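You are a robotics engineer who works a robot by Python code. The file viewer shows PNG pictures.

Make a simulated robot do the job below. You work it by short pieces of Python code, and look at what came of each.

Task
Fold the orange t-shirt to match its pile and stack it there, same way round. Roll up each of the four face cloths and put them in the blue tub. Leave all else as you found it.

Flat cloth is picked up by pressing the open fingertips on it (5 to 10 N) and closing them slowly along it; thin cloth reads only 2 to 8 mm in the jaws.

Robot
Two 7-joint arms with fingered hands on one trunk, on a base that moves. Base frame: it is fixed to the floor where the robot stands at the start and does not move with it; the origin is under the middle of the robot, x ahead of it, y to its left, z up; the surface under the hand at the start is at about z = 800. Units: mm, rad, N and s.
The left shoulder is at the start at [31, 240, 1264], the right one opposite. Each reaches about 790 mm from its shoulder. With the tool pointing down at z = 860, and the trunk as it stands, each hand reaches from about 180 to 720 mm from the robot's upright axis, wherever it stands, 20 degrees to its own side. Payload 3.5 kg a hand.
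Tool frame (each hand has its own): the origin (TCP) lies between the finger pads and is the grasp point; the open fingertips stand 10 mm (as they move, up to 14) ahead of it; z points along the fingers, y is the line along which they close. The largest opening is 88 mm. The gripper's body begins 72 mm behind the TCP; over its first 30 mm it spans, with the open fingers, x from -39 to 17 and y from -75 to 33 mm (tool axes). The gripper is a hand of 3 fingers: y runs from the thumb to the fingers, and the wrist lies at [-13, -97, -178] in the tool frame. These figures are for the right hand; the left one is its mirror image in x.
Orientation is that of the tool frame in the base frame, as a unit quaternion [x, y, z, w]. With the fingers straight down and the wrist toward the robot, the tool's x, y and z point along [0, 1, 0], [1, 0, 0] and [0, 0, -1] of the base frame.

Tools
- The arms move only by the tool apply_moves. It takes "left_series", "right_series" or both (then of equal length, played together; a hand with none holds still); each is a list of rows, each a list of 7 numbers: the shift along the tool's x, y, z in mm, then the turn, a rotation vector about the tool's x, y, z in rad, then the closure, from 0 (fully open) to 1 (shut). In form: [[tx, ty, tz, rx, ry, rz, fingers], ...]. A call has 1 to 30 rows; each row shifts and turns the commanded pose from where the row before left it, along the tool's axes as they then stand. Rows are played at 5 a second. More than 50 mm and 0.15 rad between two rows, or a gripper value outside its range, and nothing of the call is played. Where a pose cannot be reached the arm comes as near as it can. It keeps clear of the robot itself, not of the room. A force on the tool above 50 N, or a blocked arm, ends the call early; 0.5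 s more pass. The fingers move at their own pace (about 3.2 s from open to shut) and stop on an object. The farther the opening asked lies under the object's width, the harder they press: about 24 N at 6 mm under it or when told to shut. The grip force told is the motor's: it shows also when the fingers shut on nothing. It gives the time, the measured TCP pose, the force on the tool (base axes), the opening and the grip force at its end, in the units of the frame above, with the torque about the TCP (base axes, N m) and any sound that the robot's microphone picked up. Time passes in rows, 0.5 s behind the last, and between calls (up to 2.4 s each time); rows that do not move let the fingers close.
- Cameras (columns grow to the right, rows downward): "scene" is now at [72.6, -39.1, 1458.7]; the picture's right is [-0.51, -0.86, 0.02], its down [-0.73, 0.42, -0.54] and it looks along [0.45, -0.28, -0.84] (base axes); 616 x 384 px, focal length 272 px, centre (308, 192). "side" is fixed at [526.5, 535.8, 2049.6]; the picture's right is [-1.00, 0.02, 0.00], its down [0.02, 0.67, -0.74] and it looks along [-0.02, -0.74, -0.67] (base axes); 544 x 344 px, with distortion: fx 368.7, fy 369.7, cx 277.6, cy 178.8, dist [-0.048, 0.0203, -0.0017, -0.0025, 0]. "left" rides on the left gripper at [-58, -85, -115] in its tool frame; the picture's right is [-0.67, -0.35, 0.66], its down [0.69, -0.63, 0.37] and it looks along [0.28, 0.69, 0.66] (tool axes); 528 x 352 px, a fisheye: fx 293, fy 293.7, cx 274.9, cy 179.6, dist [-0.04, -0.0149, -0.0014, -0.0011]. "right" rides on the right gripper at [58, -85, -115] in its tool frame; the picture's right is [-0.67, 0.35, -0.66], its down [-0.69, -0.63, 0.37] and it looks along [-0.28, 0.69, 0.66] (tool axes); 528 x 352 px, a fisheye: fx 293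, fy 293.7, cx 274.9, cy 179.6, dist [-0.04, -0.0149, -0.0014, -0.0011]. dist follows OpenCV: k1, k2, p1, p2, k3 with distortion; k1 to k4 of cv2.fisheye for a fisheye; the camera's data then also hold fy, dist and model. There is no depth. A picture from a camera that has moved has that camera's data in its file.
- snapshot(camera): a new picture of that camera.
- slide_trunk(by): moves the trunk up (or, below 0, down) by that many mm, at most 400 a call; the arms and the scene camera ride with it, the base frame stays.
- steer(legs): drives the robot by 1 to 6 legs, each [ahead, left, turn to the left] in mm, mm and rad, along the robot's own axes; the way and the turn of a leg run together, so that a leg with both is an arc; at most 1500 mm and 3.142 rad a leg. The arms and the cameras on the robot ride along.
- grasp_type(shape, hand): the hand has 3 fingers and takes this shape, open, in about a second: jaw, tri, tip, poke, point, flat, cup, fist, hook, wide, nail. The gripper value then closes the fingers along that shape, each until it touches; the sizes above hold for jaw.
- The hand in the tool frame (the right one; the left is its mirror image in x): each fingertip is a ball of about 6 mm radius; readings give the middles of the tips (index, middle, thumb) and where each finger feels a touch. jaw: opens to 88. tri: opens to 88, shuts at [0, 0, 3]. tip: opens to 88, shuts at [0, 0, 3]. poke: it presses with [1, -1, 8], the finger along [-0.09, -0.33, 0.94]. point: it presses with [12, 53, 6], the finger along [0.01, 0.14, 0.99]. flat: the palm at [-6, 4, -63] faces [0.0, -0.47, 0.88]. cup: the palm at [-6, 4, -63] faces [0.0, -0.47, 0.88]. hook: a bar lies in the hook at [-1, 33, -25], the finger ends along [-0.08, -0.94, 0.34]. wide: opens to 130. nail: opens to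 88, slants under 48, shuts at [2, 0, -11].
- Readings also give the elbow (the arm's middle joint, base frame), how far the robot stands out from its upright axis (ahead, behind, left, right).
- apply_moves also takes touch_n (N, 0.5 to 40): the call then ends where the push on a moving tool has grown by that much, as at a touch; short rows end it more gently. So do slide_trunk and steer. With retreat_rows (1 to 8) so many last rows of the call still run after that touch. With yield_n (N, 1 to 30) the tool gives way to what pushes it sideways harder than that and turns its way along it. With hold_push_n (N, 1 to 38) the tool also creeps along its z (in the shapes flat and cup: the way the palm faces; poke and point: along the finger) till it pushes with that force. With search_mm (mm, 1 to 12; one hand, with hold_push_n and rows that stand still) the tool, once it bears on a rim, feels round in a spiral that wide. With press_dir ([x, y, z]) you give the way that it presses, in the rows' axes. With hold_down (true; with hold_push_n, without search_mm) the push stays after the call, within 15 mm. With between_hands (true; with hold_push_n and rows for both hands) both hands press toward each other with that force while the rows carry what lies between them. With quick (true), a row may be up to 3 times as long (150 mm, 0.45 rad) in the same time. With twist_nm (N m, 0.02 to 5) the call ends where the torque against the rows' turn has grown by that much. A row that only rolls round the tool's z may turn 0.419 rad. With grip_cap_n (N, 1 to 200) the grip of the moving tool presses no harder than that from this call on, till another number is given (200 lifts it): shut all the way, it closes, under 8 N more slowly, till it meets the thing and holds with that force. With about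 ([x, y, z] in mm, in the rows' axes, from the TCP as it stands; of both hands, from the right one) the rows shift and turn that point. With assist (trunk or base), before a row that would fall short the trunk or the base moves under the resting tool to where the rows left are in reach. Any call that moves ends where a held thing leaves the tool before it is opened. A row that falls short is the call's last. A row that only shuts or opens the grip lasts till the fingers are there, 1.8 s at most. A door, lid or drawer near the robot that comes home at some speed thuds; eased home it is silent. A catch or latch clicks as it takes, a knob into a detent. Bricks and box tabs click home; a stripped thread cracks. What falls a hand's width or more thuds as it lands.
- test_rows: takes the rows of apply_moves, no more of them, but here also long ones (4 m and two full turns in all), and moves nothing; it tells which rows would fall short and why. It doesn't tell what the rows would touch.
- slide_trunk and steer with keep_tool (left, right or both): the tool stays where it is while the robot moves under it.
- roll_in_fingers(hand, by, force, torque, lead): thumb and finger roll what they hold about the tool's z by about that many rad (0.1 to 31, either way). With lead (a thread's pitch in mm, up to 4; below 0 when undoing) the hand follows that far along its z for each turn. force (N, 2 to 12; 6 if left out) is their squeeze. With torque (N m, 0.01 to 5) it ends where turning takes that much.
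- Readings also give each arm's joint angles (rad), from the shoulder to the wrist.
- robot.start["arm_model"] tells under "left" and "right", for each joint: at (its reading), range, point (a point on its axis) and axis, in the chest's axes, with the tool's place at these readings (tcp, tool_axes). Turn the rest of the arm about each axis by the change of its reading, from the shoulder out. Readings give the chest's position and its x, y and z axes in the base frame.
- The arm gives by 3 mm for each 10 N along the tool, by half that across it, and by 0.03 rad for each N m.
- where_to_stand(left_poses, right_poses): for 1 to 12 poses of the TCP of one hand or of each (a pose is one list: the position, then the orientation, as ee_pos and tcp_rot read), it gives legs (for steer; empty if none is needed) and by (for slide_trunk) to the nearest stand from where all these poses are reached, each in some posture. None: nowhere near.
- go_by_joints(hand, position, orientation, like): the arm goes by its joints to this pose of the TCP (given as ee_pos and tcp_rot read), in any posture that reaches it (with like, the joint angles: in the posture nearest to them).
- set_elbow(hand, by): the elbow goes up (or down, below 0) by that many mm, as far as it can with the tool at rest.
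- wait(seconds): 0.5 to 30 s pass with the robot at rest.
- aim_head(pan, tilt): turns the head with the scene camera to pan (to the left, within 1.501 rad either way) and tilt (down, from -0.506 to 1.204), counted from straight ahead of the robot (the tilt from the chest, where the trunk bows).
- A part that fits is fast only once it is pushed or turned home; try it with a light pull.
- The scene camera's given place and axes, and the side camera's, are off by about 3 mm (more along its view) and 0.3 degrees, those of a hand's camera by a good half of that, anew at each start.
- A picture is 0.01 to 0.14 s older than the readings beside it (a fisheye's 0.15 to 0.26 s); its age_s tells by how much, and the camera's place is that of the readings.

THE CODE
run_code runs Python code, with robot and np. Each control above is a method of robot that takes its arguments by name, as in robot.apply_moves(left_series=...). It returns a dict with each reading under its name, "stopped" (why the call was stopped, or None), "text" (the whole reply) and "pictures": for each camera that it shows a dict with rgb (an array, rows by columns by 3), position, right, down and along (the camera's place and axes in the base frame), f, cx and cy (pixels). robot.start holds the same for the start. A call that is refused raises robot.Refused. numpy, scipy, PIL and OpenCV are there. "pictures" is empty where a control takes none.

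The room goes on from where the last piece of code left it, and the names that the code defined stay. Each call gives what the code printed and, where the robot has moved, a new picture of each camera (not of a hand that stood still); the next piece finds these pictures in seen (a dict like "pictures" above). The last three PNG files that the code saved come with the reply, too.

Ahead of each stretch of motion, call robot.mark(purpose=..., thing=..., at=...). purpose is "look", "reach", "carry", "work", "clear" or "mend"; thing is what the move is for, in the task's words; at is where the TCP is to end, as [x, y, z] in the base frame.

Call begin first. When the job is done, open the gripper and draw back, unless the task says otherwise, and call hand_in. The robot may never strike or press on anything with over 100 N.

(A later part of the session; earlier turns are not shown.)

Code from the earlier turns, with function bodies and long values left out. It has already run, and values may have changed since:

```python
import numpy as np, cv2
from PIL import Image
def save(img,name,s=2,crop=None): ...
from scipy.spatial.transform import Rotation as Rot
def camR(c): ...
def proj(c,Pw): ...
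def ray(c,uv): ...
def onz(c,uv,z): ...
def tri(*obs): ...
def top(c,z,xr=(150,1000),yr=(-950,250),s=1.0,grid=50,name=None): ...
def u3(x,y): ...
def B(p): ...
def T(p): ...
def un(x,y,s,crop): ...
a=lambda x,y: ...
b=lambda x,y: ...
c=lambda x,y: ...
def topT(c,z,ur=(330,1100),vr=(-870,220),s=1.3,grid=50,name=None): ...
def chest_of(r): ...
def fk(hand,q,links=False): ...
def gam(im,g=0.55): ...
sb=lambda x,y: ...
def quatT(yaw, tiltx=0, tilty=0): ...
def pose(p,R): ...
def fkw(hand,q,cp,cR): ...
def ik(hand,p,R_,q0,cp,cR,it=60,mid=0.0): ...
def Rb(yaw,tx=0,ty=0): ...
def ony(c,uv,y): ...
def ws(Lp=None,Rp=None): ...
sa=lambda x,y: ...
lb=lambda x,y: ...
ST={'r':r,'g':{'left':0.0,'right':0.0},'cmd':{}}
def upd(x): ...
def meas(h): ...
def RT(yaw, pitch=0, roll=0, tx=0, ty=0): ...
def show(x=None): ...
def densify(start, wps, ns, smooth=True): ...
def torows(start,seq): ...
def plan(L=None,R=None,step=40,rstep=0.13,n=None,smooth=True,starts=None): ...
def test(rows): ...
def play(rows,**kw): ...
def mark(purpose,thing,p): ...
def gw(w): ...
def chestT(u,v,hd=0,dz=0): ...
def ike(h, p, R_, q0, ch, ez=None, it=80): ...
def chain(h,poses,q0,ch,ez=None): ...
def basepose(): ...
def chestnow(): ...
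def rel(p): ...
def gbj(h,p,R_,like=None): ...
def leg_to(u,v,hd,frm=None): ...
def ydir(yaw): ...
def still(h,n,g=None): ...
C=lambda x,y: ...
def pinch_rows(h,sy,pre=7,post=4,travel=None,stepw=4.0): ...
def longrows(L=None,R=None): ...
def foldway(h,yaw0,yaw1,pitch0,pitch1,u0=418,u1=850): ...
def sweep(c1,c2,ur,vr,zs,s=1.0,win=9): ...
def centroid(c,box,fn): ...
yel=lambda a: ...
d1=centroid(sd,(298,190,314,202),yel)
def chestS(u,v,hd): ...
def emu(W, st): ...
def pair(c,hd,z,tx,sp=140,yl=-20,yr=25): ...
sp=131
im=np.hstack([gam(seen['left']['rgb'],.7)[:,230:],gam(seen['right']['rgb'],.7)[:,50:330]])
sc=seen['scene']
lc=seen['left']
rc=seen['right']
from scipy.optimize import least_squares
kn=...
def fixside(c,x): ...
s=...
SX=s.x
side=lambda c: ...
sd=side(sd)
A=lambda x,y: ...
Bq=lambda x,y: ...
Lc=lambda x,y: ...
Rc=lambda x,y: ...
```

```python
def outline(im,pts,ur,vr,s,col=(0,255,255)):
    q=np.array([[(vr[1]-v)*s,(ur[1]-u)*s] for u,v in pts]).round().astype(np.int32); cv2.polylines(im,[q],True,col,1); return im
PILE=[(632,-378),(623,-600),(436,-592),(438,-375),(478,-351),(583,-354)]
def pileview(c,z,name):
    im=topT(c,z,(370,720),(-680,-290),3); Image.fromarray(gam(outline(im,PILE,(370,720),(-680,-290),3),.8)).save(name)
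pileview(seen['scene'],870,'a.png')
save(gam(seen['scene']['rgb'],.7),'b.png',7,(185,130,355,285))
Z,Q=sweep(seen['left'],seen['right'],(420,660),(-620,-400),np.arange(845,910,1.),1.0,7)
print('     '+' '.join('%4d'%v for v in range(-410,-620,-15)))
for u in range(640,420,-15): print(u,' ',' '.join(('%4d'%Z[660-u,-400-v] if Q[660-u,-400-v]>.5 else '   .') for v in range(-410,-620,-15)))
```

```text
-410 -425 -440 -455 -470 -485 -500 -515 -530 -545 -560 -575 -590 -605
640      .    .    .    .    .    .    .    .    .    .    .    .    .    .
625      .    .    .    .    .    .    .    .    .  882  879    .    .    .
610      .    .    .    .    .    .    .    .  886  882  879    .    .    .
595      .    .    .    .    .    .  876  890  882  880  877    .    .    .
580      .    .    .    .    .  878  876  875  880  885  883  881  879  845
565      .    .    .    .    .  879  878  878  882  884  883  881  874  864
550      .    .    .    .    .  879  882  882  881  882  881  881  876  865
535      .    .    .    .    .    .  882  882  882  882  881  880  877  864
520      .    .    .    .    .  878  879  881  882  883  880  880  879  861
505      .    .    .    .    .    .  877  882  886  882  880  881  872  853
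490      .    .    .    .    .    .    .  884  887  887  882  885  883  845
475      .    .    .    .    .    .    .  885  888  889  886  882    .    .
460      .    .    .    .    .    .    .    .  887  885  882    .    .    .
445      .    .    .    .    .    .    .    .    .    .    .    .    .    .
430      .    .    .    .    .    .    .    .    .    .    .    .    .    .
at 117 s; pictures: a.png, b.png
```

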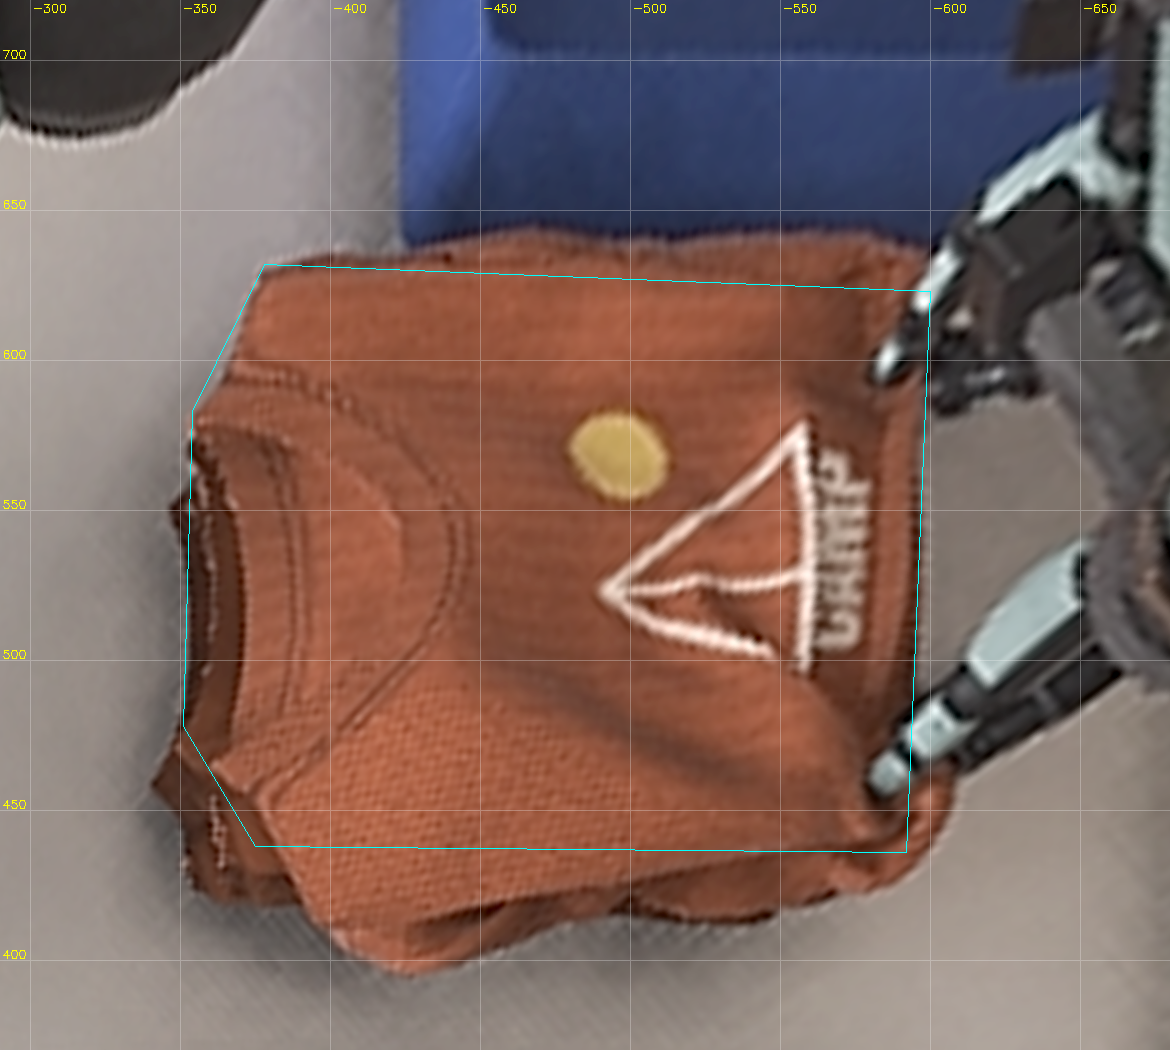

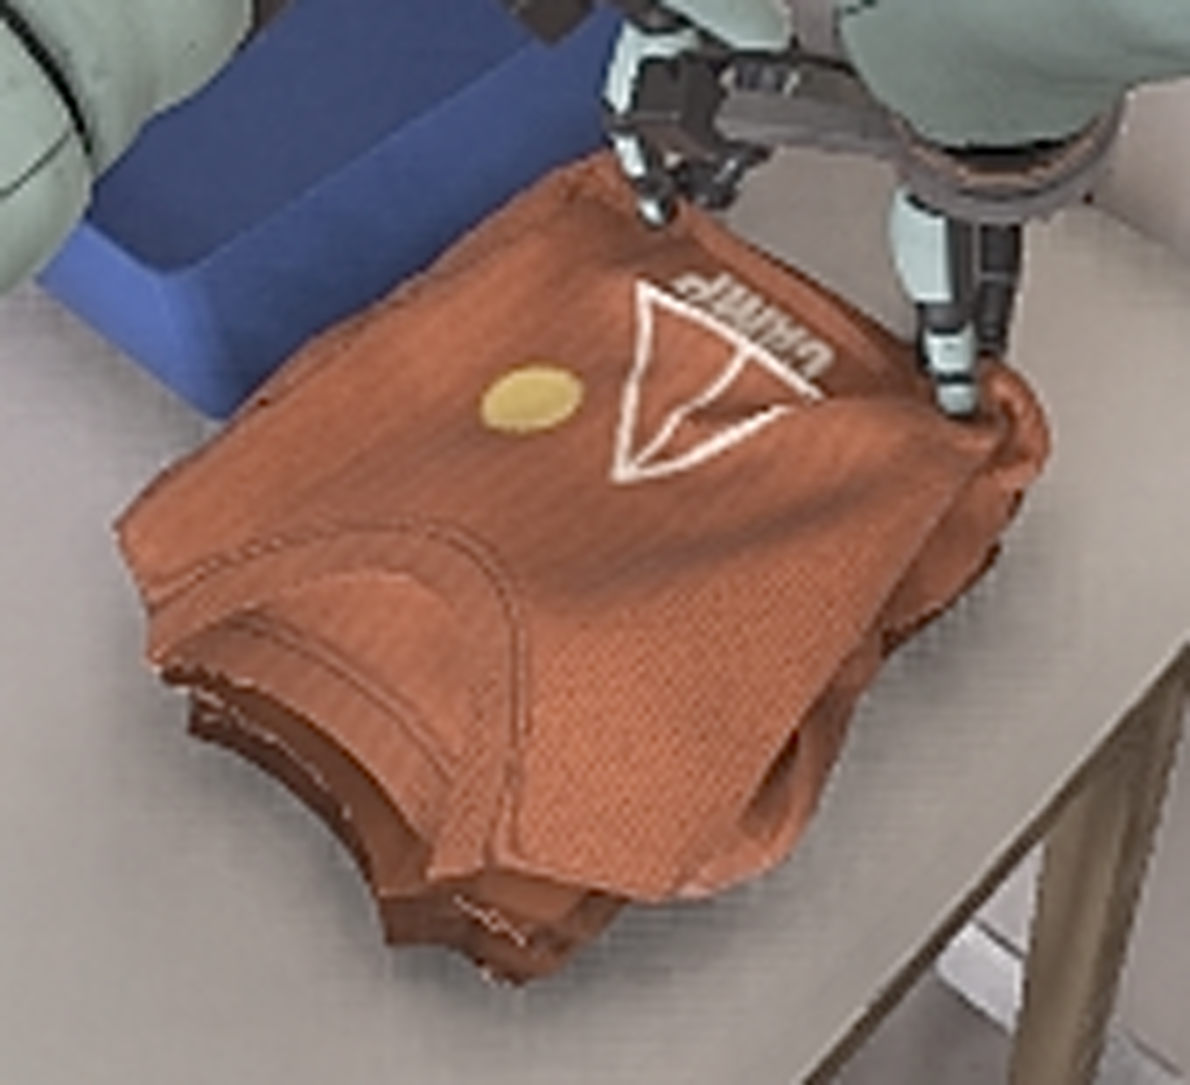

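```python
pl,Rl=meas('left'); pr,Rr=meas('right'); g1=gw(26)
Lw=[(pl+[0,-2,3],None,g1),(pl+Rl[:,1]*6+[0,0,8],None,g1),(pl+[0,5,55],None,g1),((640,-450,990),RT(-100,tx=0),g1)]
Rw=[(pr+[0,-2,3],None,g1),(pr+Rr[:,1]*6+[0,0,8],None,g1),(pr+[0,0,55],None,g1),((385,-520,985),RT(-20,tx=-5),g1)]
rows,seq=plan(L=Lw,R=Rw,n=[2,4,3,6])
if test(rows):
    mark("clear","orange t-shirt",Rw[-1][0])
    play(rows); show()
    pileview(robot.snapshot(camera='scene')['pictures']['scene'],872,'a.png')
```

```text
16 rows; ['every row is in reach']
t 121.6 stopped: None
left p [ 639.5 -448.1  987.9] y [-0.17 -0.99  0.01] z [-0.   -0.01 -1.  ] F [-0.9 -0.6  0. ] w 27.3 f 0.1 elb [ 649.  -73. 1098.] q [1.173, 1.065, -0.71, 1.637, 1.901, -1.401, 0.26]
right p [ 386.4 -520.4  981.5] y [ 0.93 -0.34  0.09] z [ 0.08 -0.03 -1.  ] F [-0.1  1.5  0.3] w 26.4 f 0.1 elb [  39. -627. 1251.] q [1.937, 1.031, -1.688, 2.208, 1.236, -1.059, 1.679]
base [ 124. -133.] -49.8 chest [ 134. -150. 1136.] [0.3539, -0.922, -0.1569] [-216.0, 239.0] [620.0, 260.0, 520.0, 450.0]
  > left joints allow a turn about the tool's z of: [1.396, -2.618]
  > right joints allow a turn about the tool's z of: [1.92, -0.524]
at 122 s; pictures: scene, right, left, side, a.png
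```

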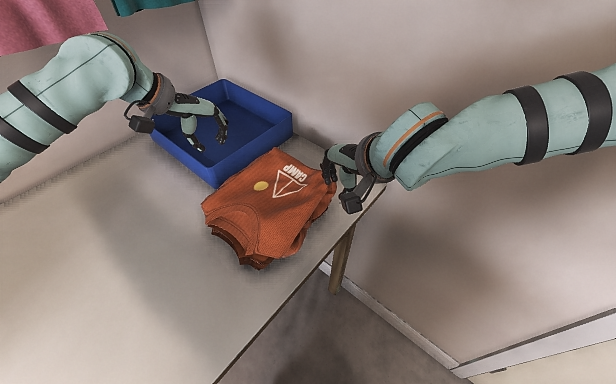

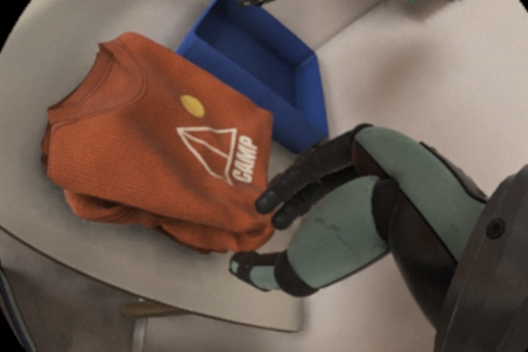

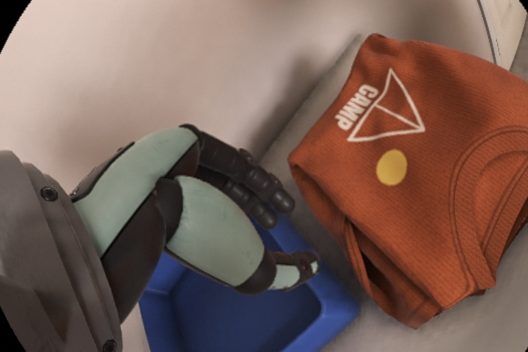

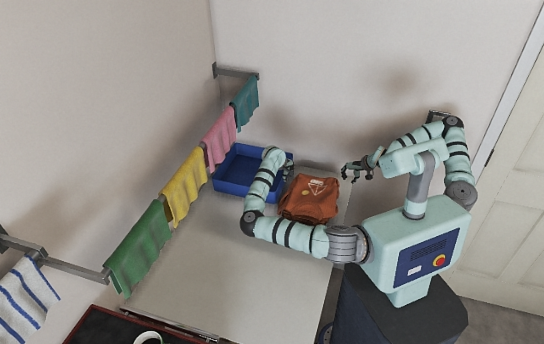

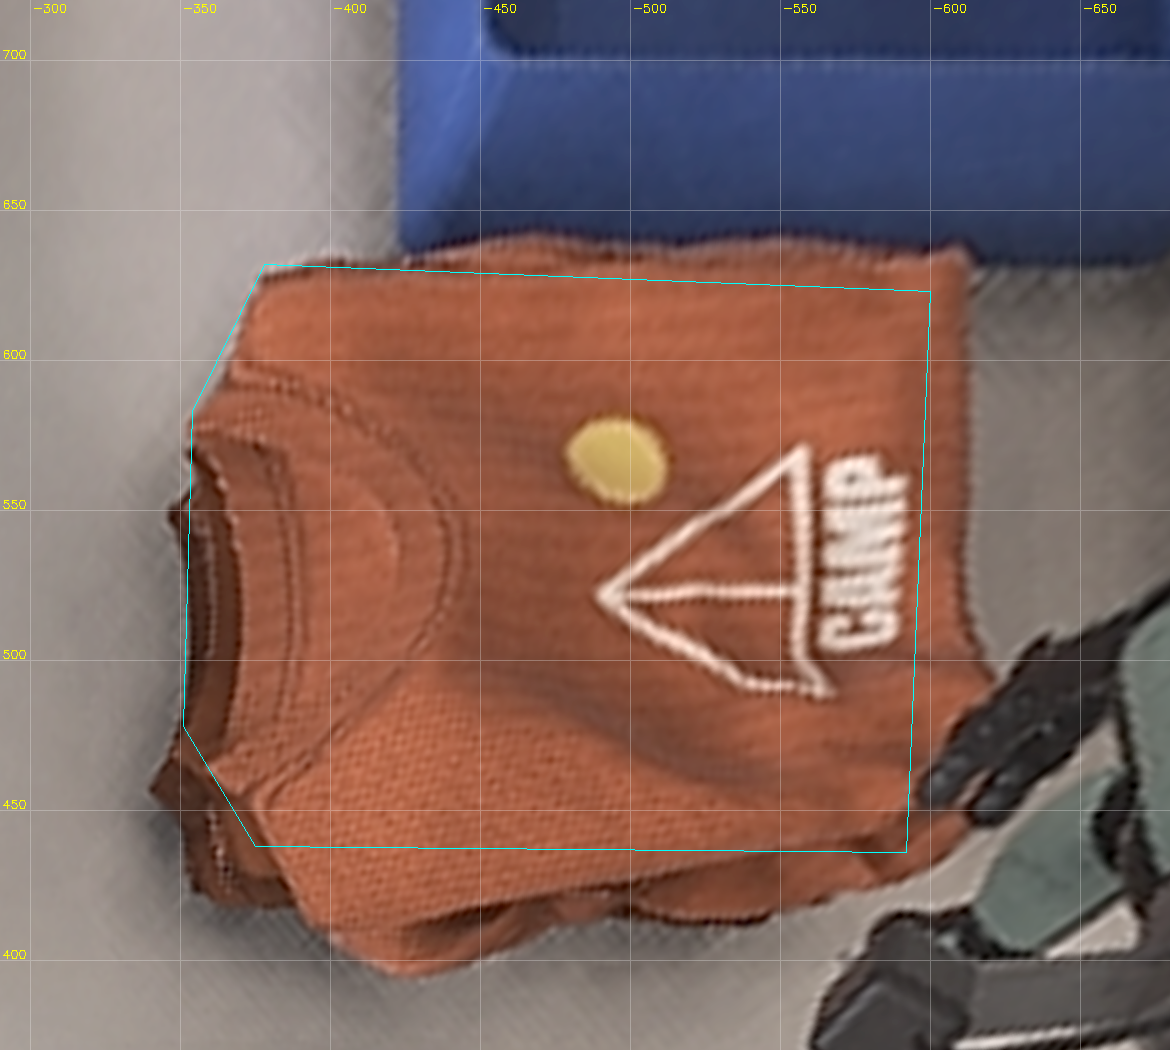

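```python
save(gam(seen['right']['rgb'],.65),'a.png',5,(20,15,310,270))
save(gam(seen['left']['rgb'],.65),'b.png',4,(260,15,528,345))
sc=seen['scene']; sd=side(seen['side']); lc=seen['left']; rc=seen['right']
ims=[]
for c in (lc,rc,sd):
    im=topT(c,865,(370,700),(-650,-320),1.7); ims.append(gam(outline(im,PILE,(370,700),(-650,-320),1.7),.7))
Image.fromarray(np.hstack(ims)).save('c.png')
Z,Q=sweep(lc,rc,(390,670),(-630,-340),np.arange(845,915,1.),1.0,6)
print('     '+' '.join('%4d'%v for v in range(-350,-630,-15)))
for u in range(650,390,-15): print(u,' ',' '.join(('%4d'%Z[670-u,-340-v] if Q[670-u,-340-v]>.55 else '   .') for v in range(-350,-630,-15)))
```

```text
-350 -365 -380 -395 -410 -425 -440 -455 -470 -485 -500 -515 -530 -545 -560 -575 -590 -605 -620
650    906  908  909    .    .    .    .    .  865  911  911  870  871  873    .    .  907  907    .
635    905  906    .  876  877    .    .    .  885  887  888  912    .    .  893  892  907    .    .
620    904    .    .  876  877    .  885  885  886  887  887  889  891  893  892  891  892    .  876
605      .    .    .  877    .    .  886  887  887  887  887  891  892  893    .  890    .  876  874
590      .    .    .  877  879  879  877    .  912  875  874  872    .    .    .    .    .  880  875
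575      .    .  871    .  878  880    .  877  876  875  873  873  877  879  884  885    .  881    .
560      .  855    .    .  878  880  880    .  877  878  879  879  877    .  884  885  885    .    .
545      .    .    .  878  878    .    .    .  879  879  880  881  878  890  888    .  889  886  888
530      .    .    .  877  882    .    .  909  908  880  880  880  880  888  887  891  888    .    .
515      .    .    .  876    .    .  891    .  907  877  878  879  880  887    .  889  886    .  852
500      .    .    .    .  872    .  891    .    .  877  877  879  880    .    .    .    .    .    .
485      .    .    .    .    .    .  897  890  889    .    .  879  880    .    .    .    .    .    .
470      .    .    .    .    .    .    .    .  897  895  893    .  887  909  893    .    .    .    .
455      .    .    .    .    .    .    .    .  897  897  896  897    .  895  895    .  876    .    .
440      .    .    .    .    .    .    .    .    .  896  889  898    .  895    .  867    .  855  856
425      .    .    .    .    .    .    .    .    .    .  888  890  874  875    .    .    .    .    .
410      .    .    .    .    .    .    .    .    .    .  878  875  874  875    .    .    .    .    .
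395      .    .    .    .    .    .    .    .    .    .  879  877  875  875    .    .    .    .    .
at 122 s; pictures: a.png, b.png, c.png
```

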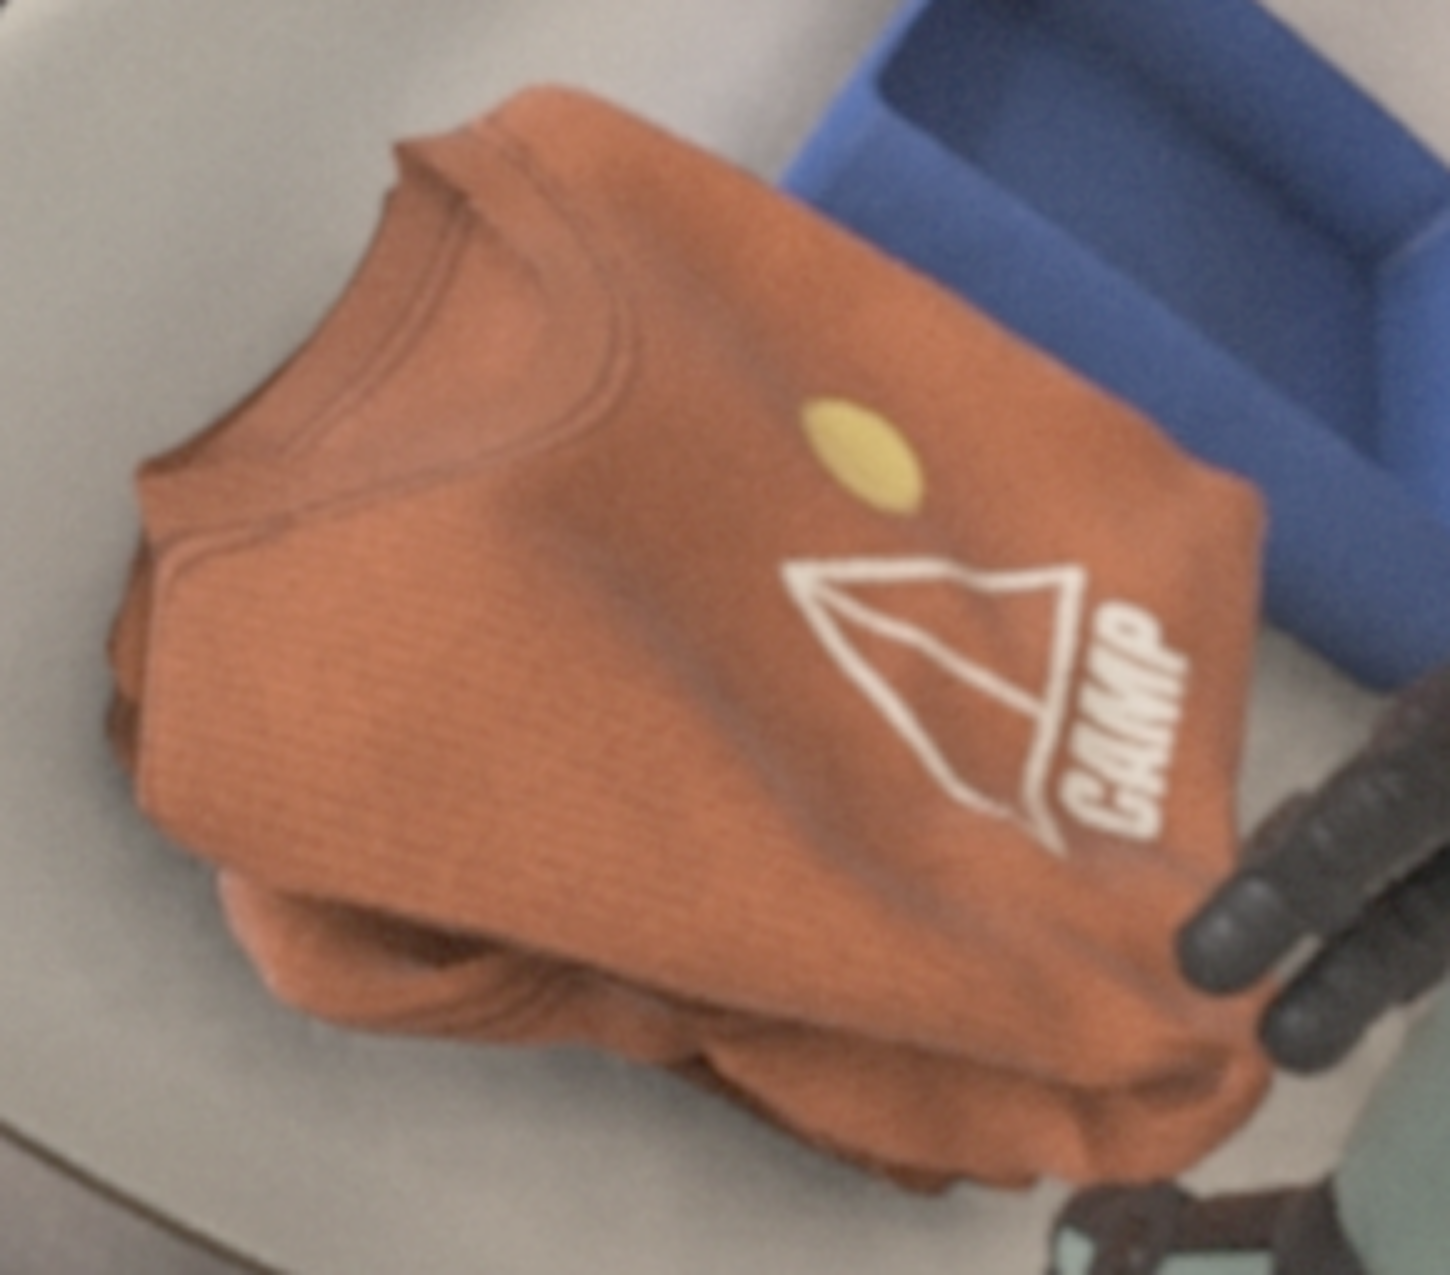

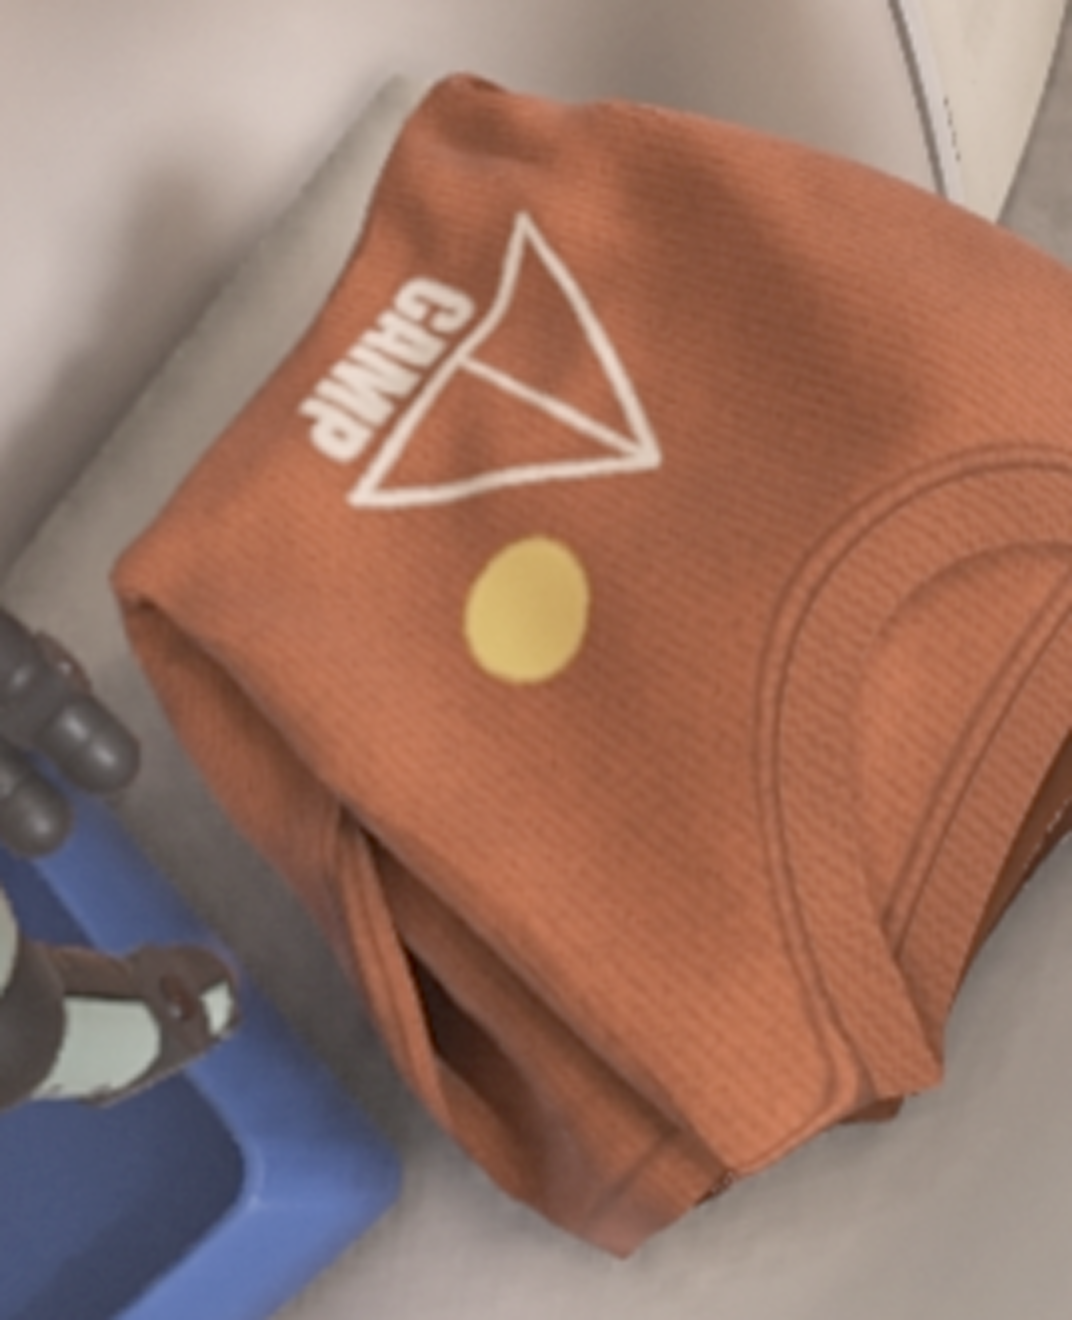

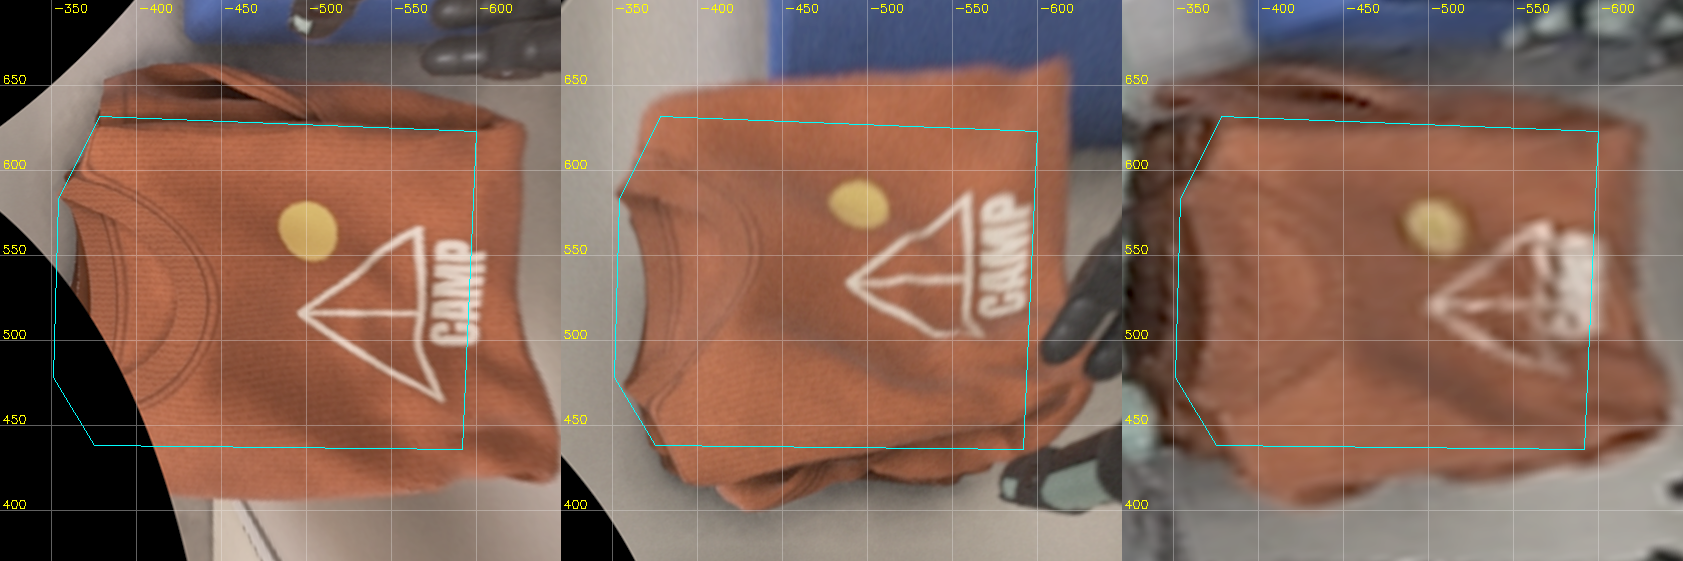

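```python
g0=gw(36)
RL=RT(-108,tx=4); RR=RT(-62,tx=6); pL=np.array([594,-599,884.]); pR=np.array([472,-606,884.])
Lw=[(pL+[6,8,50],RL,g0),(pL,RL,g0)]; Rw=[(pR+[-6,6,50],RR,g0),(pR,RR,g0)]
rows,seq=plan(L=Lw,R=Rw,n=[6,4])
if test(rows):
    mark("mend","orange t-shirt",pR)
    play(rows); show()
    if not ST['r']['stopped']:
        play({'left':pinch_rows('left',-1,pre=8,travel=11),'right':pinch_rows('right',-1,pre=8,travel=11)},hold_push_n=5); show()
```

```text
10 rows; ['every row is in reach']
t 124.0 stopped: None
left p [ 594.3 -599.6  882.9] y [-0.31 -0.95 -0.07] z [ 0.02  0.07 -1.  ] F [-1.5  0.   0.6] w 36.0 f 0.0 elb [ 564. -241. 1067.] q [1.365, 0.449, -0.84, 0.843, 1.742, -1.318, -0.14]
right p [ 471.7 -606.   883.5] y [ 0.47 -0.88 -0.11] z [-0.06  0.09 -0.99] F [-1.7  0.9  2.2] w 36.0 f 0.1 elb [ 167. -588. 1198.] q [1.854, 0.555, -1.826, 1.447, 1.587, -1.258, 2.012]
base [ 124. -133.] -49.8 chest [ 134. -150. 1138.] [0.354, -0.9222, -0.1555] [-216.0, 239.0] [700.0, 260.0, 350.0, 330.0]
  > left joints allow a turn about the tool's z of: [0.175, -1.222]
  > right joints allow a turn about the tool's z of: [1.222, -2.094]
t 128.3 stopped: None
left p [ 597.8 -588.3  875. ] y [-0.31 -0.95 -0.07] z [ 0.02  0.07 -1.  ] F [-2.  -4.6  4.4] w 7.5 f 23.9 elb [ 571. -229. 1059.] q [1.325, 0.483, -0.838, 0.906, 1.731, -1.311, -0.127]
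right p [ 465.9 -594.9  873.8] y [ 0.47 -0.88 -0.11] z [-0.06  0.09 -0.99] F [-1.4  0.5  1.8] w 4.6 f 24.1 elb [ 167. -588. 1195.] q [1.847, 0.552, -1.838, 1.491, 1.555, -1.264, 2.072]
base [ 124. -133.] -49.8 chest [ 134. -150. 1138.] [0.3541, -0.9223, -0.155] [-216.0, 239.0] [690.0, 260.0, 360.0, 330.0]
  > left_mean force: [-3.56, -2.86, 4.79]
  > right_mean force: [-0.31, 0.58, 1.9]
  > left joints allow a turn about the tool's z of: [0.349, -1.745]
  > right joints allow a turn about the tool's z of: [1.222, -2.094]
at 129 s; pictures: scene, right, left, side
```

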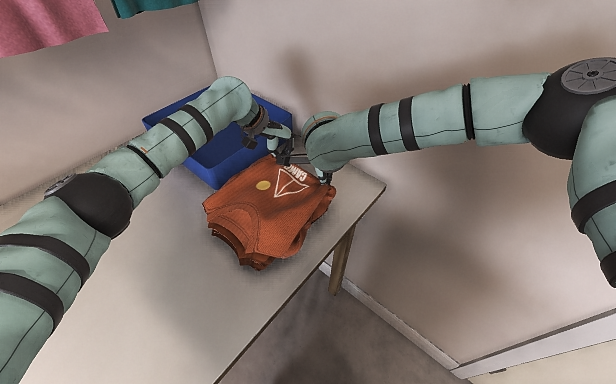

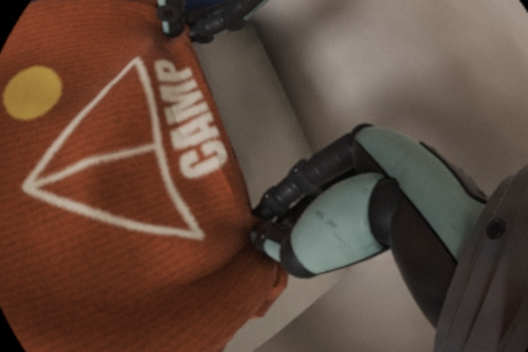

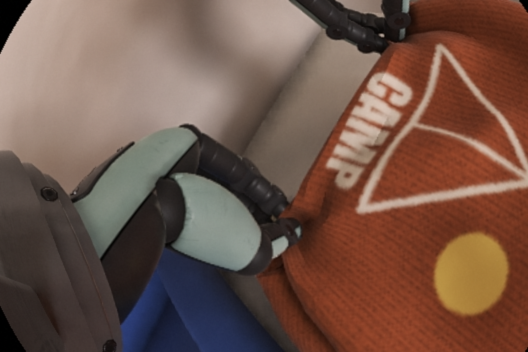

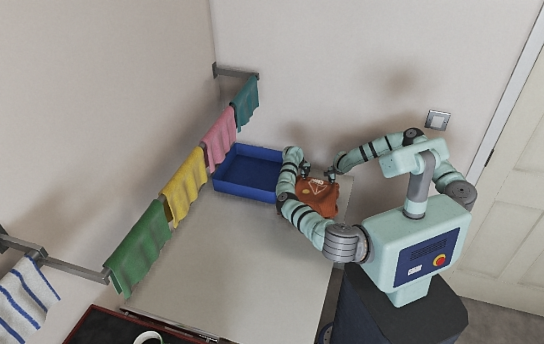

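```python
sp=131
up=[pair((532,-583),-92,915,4,sp,-18,30),pair((533,-545),-91,995,-3,sp,-19,30),pair((535,-485),-88,1070,-10,sp,-20,32),pair((535,-450),-72,1120,-15,sp,-20,30)]
Lw=[p[0] for p in up]; Rw=[p[1] for p in up]
rows,seq=plan(L=Lw,R=Rw,n=[3,4,4,4])
if test(rows):
    mark("mend","orange t-shirt",Rw[-1][0])
    play(rows); show()
    if not ST['r']['stopped'] and min(ST['r']['left_grip_width'],ST['r']['right_grip_width'])>1:
        upd(robot.steer(legs=[leg_to(126,-112,-12),leg_to(148,-107,0,frm=(np.array([126,-112,0.]),-12))])); show()
```

```text
15 rows; ['every row is in reach']
t 132.8 stopped: None
left p [ 597.3 -429.3 1120.3] y [-0.04 -0.96  0.26] z [-0.01 -0.26 -0.97] F [-0.7  0.4 -0.7] w 2.3 f 23.9 elb [ 652.  -32. 1145.] q [1.225, 1.239, -0.536, 1.934, 1.866, -1.325, 0.609]
right p [ 471.8 -469.8 1120. ] y [ 0.72 -0.65  0.26] z [ 0.2  -0.18 -0.96] F [-0.8  2.3 -0.7] w 0.0 f 24.1 elb [ 128. -540. 1345.] q [2.337, 0.691, -1.634, 1.936, 1.639, -1.496, 2.189]
base [ 124. -133.] -49.8 chest [ 134. -148. 1138.] [0.354, -0.9224, -0.1543] [-216.0, 239.0] [570.0, 260.0, 550.0, 320.0]
  > left joints allow a turn about the tool's z of: [1.396, -1.745]
  > right joints allow a turn about the tool's z of: [1.222, -2.618]
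at 133 s; pictures: scene, right, left, side
```

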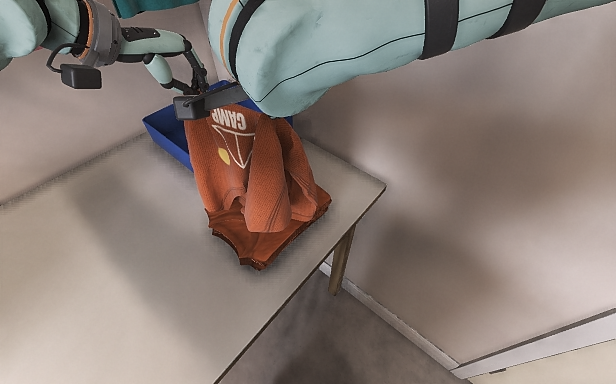

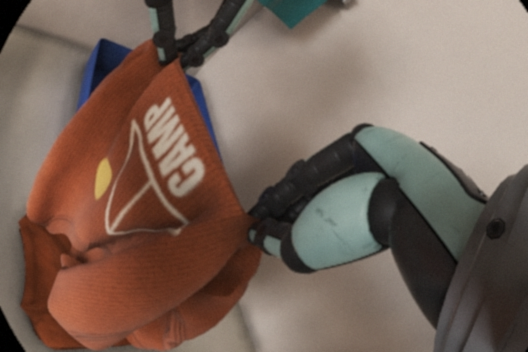

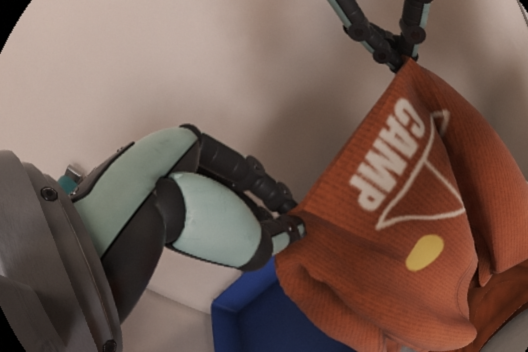

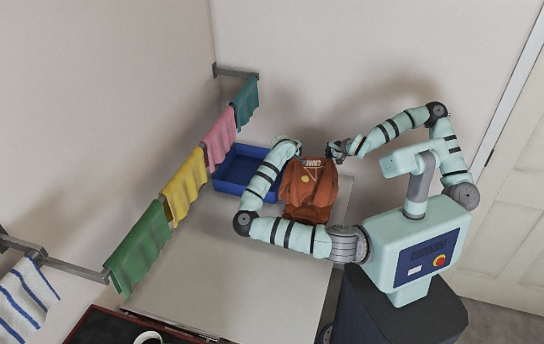

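```python
mark("mend","orange t-shirt",(640,-40,1120))
upd(robot.steer(legs=[leg_to(140,-107,0)])); show()
```

```text
t 136.6 stopped: None
left p [ 668.4   68.2 1119.5] y [ 0.72 -0.65  0.26] z [ 0.2  -0.17 -0.97] F [-1.2 -0.2 -0.9] w 0.9 f 23.4 elb [ 400.  365. 1144.] q [1.225, 1.237, -0.538, 1.934, 1.862, -1.325, 0.611]
right p [ 619.3  -53.7 1119.9] y [0.96 0.13 0.26] z [ 0.26  0.04 -0.97] F [-1.6  0.2 -0.8] w 0.0 f 23.2 elb [ 453. -363. 1345.] q [2.335, 0.695, -1.634, 1.937, 1.637, -1.496, 2.189]
base [ 138. -107.] 0.4 chest [ 156. -106. 1138.] [0.9351, -0.3192, -0.1542] [-216.0, 239.0] [570.0, 260.0, 550.0, 320.0]
at 137 s; pictures: scene, right, left, side
```

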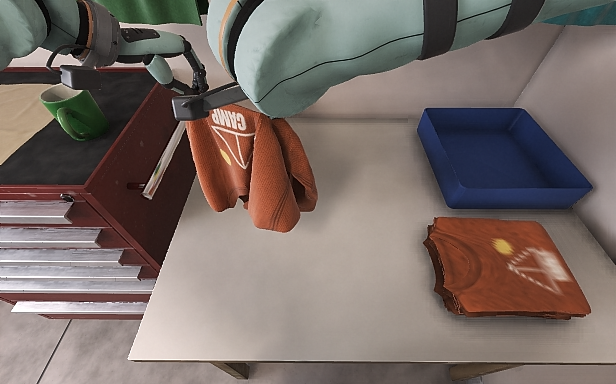

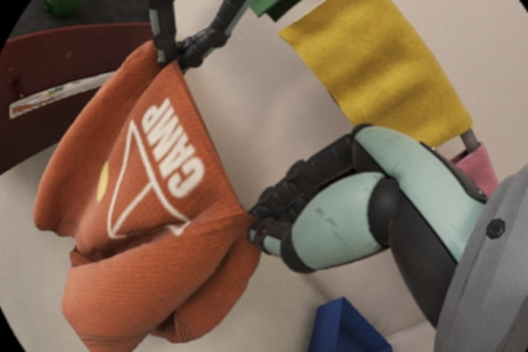

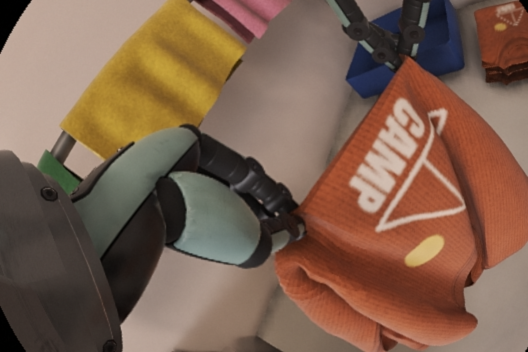

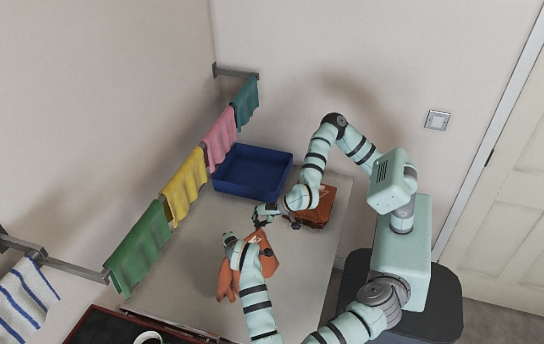

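```python
lay=[pair((760,-75),-6,1095,-26,133,-20,28),pair((842,-105),0,1062,-32,134,-20,26),pair((835,-107),0,1025,-30,135,-20,26),pair((770,-107),0,965,-26,136,-20,26),pair((700,-107),0,895,-20,136,-20,26),pair((655,-107),0,845,-16,136,-20,26),pair((640,-107),0,826,-15,136,-20,26)]
Lw=[p[0] for p in lay]; Rw=[p[1] for p in lay]
rows,seq=plan(L=Lw,R=Rw,n=[5,4,2,3,3,3,2])
if test(rows):
    mark("mend","orange t-shirt",Rw[-1][0])
    play(rows); show()
    topT(robot.snapshot(camera='scene')['pictures']['scene'],815,(560,980),(-320,100),2.6,name='a.png')
```

```text
22 rows; ['every row is in reach']
t 145.7 stopped: None
left p [640.9 -38.7 825.4] y [ 0.91 -0.33  0.26] z [ 0.24 -0.09 -0.97] F [ 0.1 -2.   1. ] w 0.9 f 23.5 elb [385. 277. 942.] q [0.74, 0.675, -0.883, 2.011, 0.572, -1.358, 1.318]
right p [ 640.8 -175.7  826.1] y [0.87 0.42 0.26] z [ 0.24  0.12 -0.96] F [-2.3  0.9  0. ] w 0.0 f 23.7 elb [ 460. -509. 1083.] q [1.293, 0.92, -1.559, 2.025, 0.476, -1.068, 1.817]
base [ 138. -107.] 0.4 chest [ 156. -108. 1138.] [0.9352, -0.319, -0.1539] [-216.0, 239.0] [540.0, 260.0, 450.0, 470.0]
  > left joints allow a turn about the tool's z of: [0.873, -1.396]
  > right joints allow a turn about the tool's z of: [1.745, -3.84]
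at 146 s; pictures: scene, right, left, side, a.png
```

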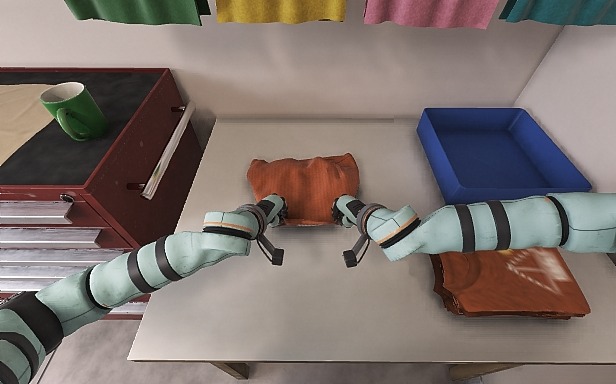

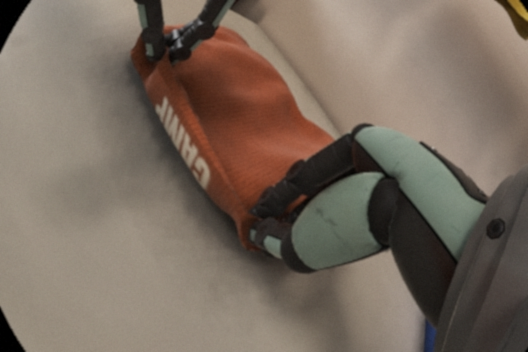

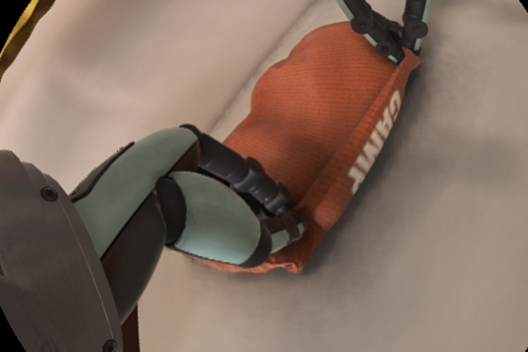

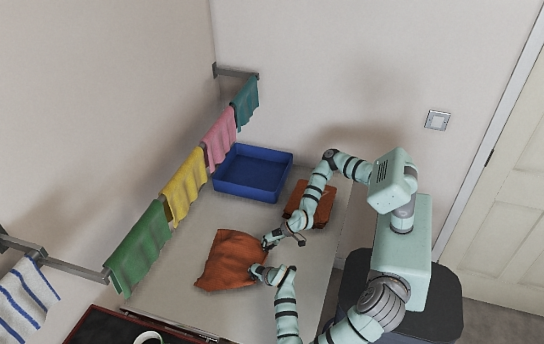

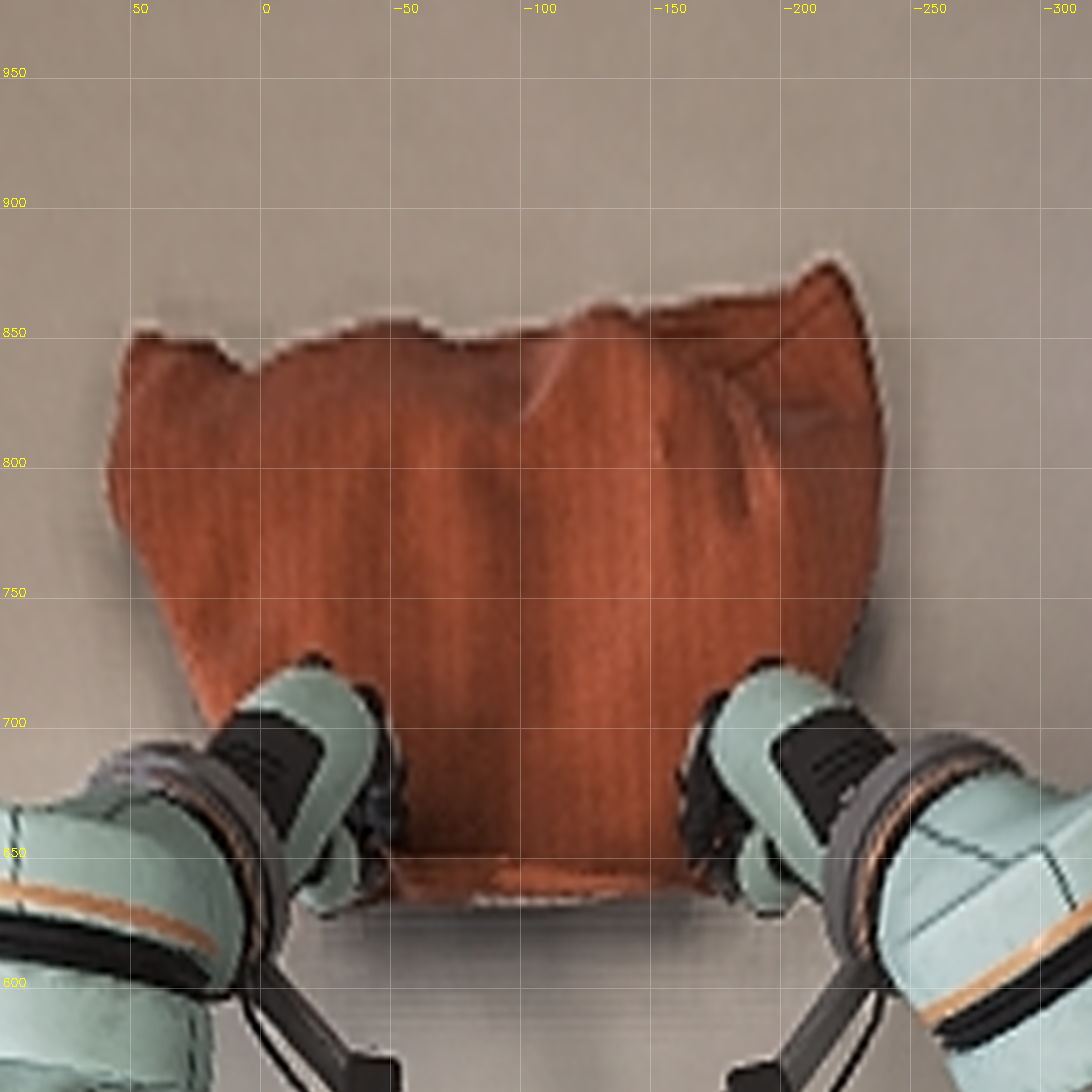

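```python
pl,Rl=meas('left'); pr,Rr=meas('right'); g1=gw(32)
Lw=[(pl,None,g1),(pl+[0,5,55],None,g1),((800,35,905),RT(-25,tx=-8),g1)]
Rw=[(pr,None,g1),(pr+[0,-5,55],None,g1),((810,-215,905),RT(20,tx=-8),g1)]
rows,seq=plan(L=Lw,R=Rw,n=[5,3,6])
if test(rows):
    mark("mend","orange t-shirt",Rw[-1][0])
    play(rows); show()
    P_=robot.snapshot(camera='scene')['pictures']
    topT(P_['scene'],815,(560,980),(-320,100),2.6,name='a.png')
```

```text
14 rows; ['every row is in reach']
t 151.1 stopped: None
left p [800.1  35.  904.5] y [ 0.9  -0.42  0.14] z [ 0.13 -0.06 -0.99] F [-0.7 -1.4  0.8] w 32.2 f 0.1 elb [ 460.  264. 1038.] q [1.126, 0.733, -0.766, 1.389, 1.22, -1.141, 0.642]
right p [ 810.6 -214.2  903.5] y [0.93 0.34 0.14] z [ 0.13  0.05 -0.99] F [-2.9  0.1 -0.5] w 31.6 f 0.1 elb [ 497. -452. 1162.] q [1.641, 0.812, -1.642, 1.353, 1.26, -0.695, 1.101]
base [ 138. -107.] 0.4 chest [ 157. -108. 1139.] [0.9351, -0.3189, -0.1542] [-216.0, 239.0] [720.0, 260.0, 450.0, 420.0]
  > left joints allow a turn about the tool's z of: [1.222, -2.094]
  > right joints allow a turn about the tool's z of: [1.745, -0.175]
at 151 s; pictures: scene, right, left, side, a.png
```

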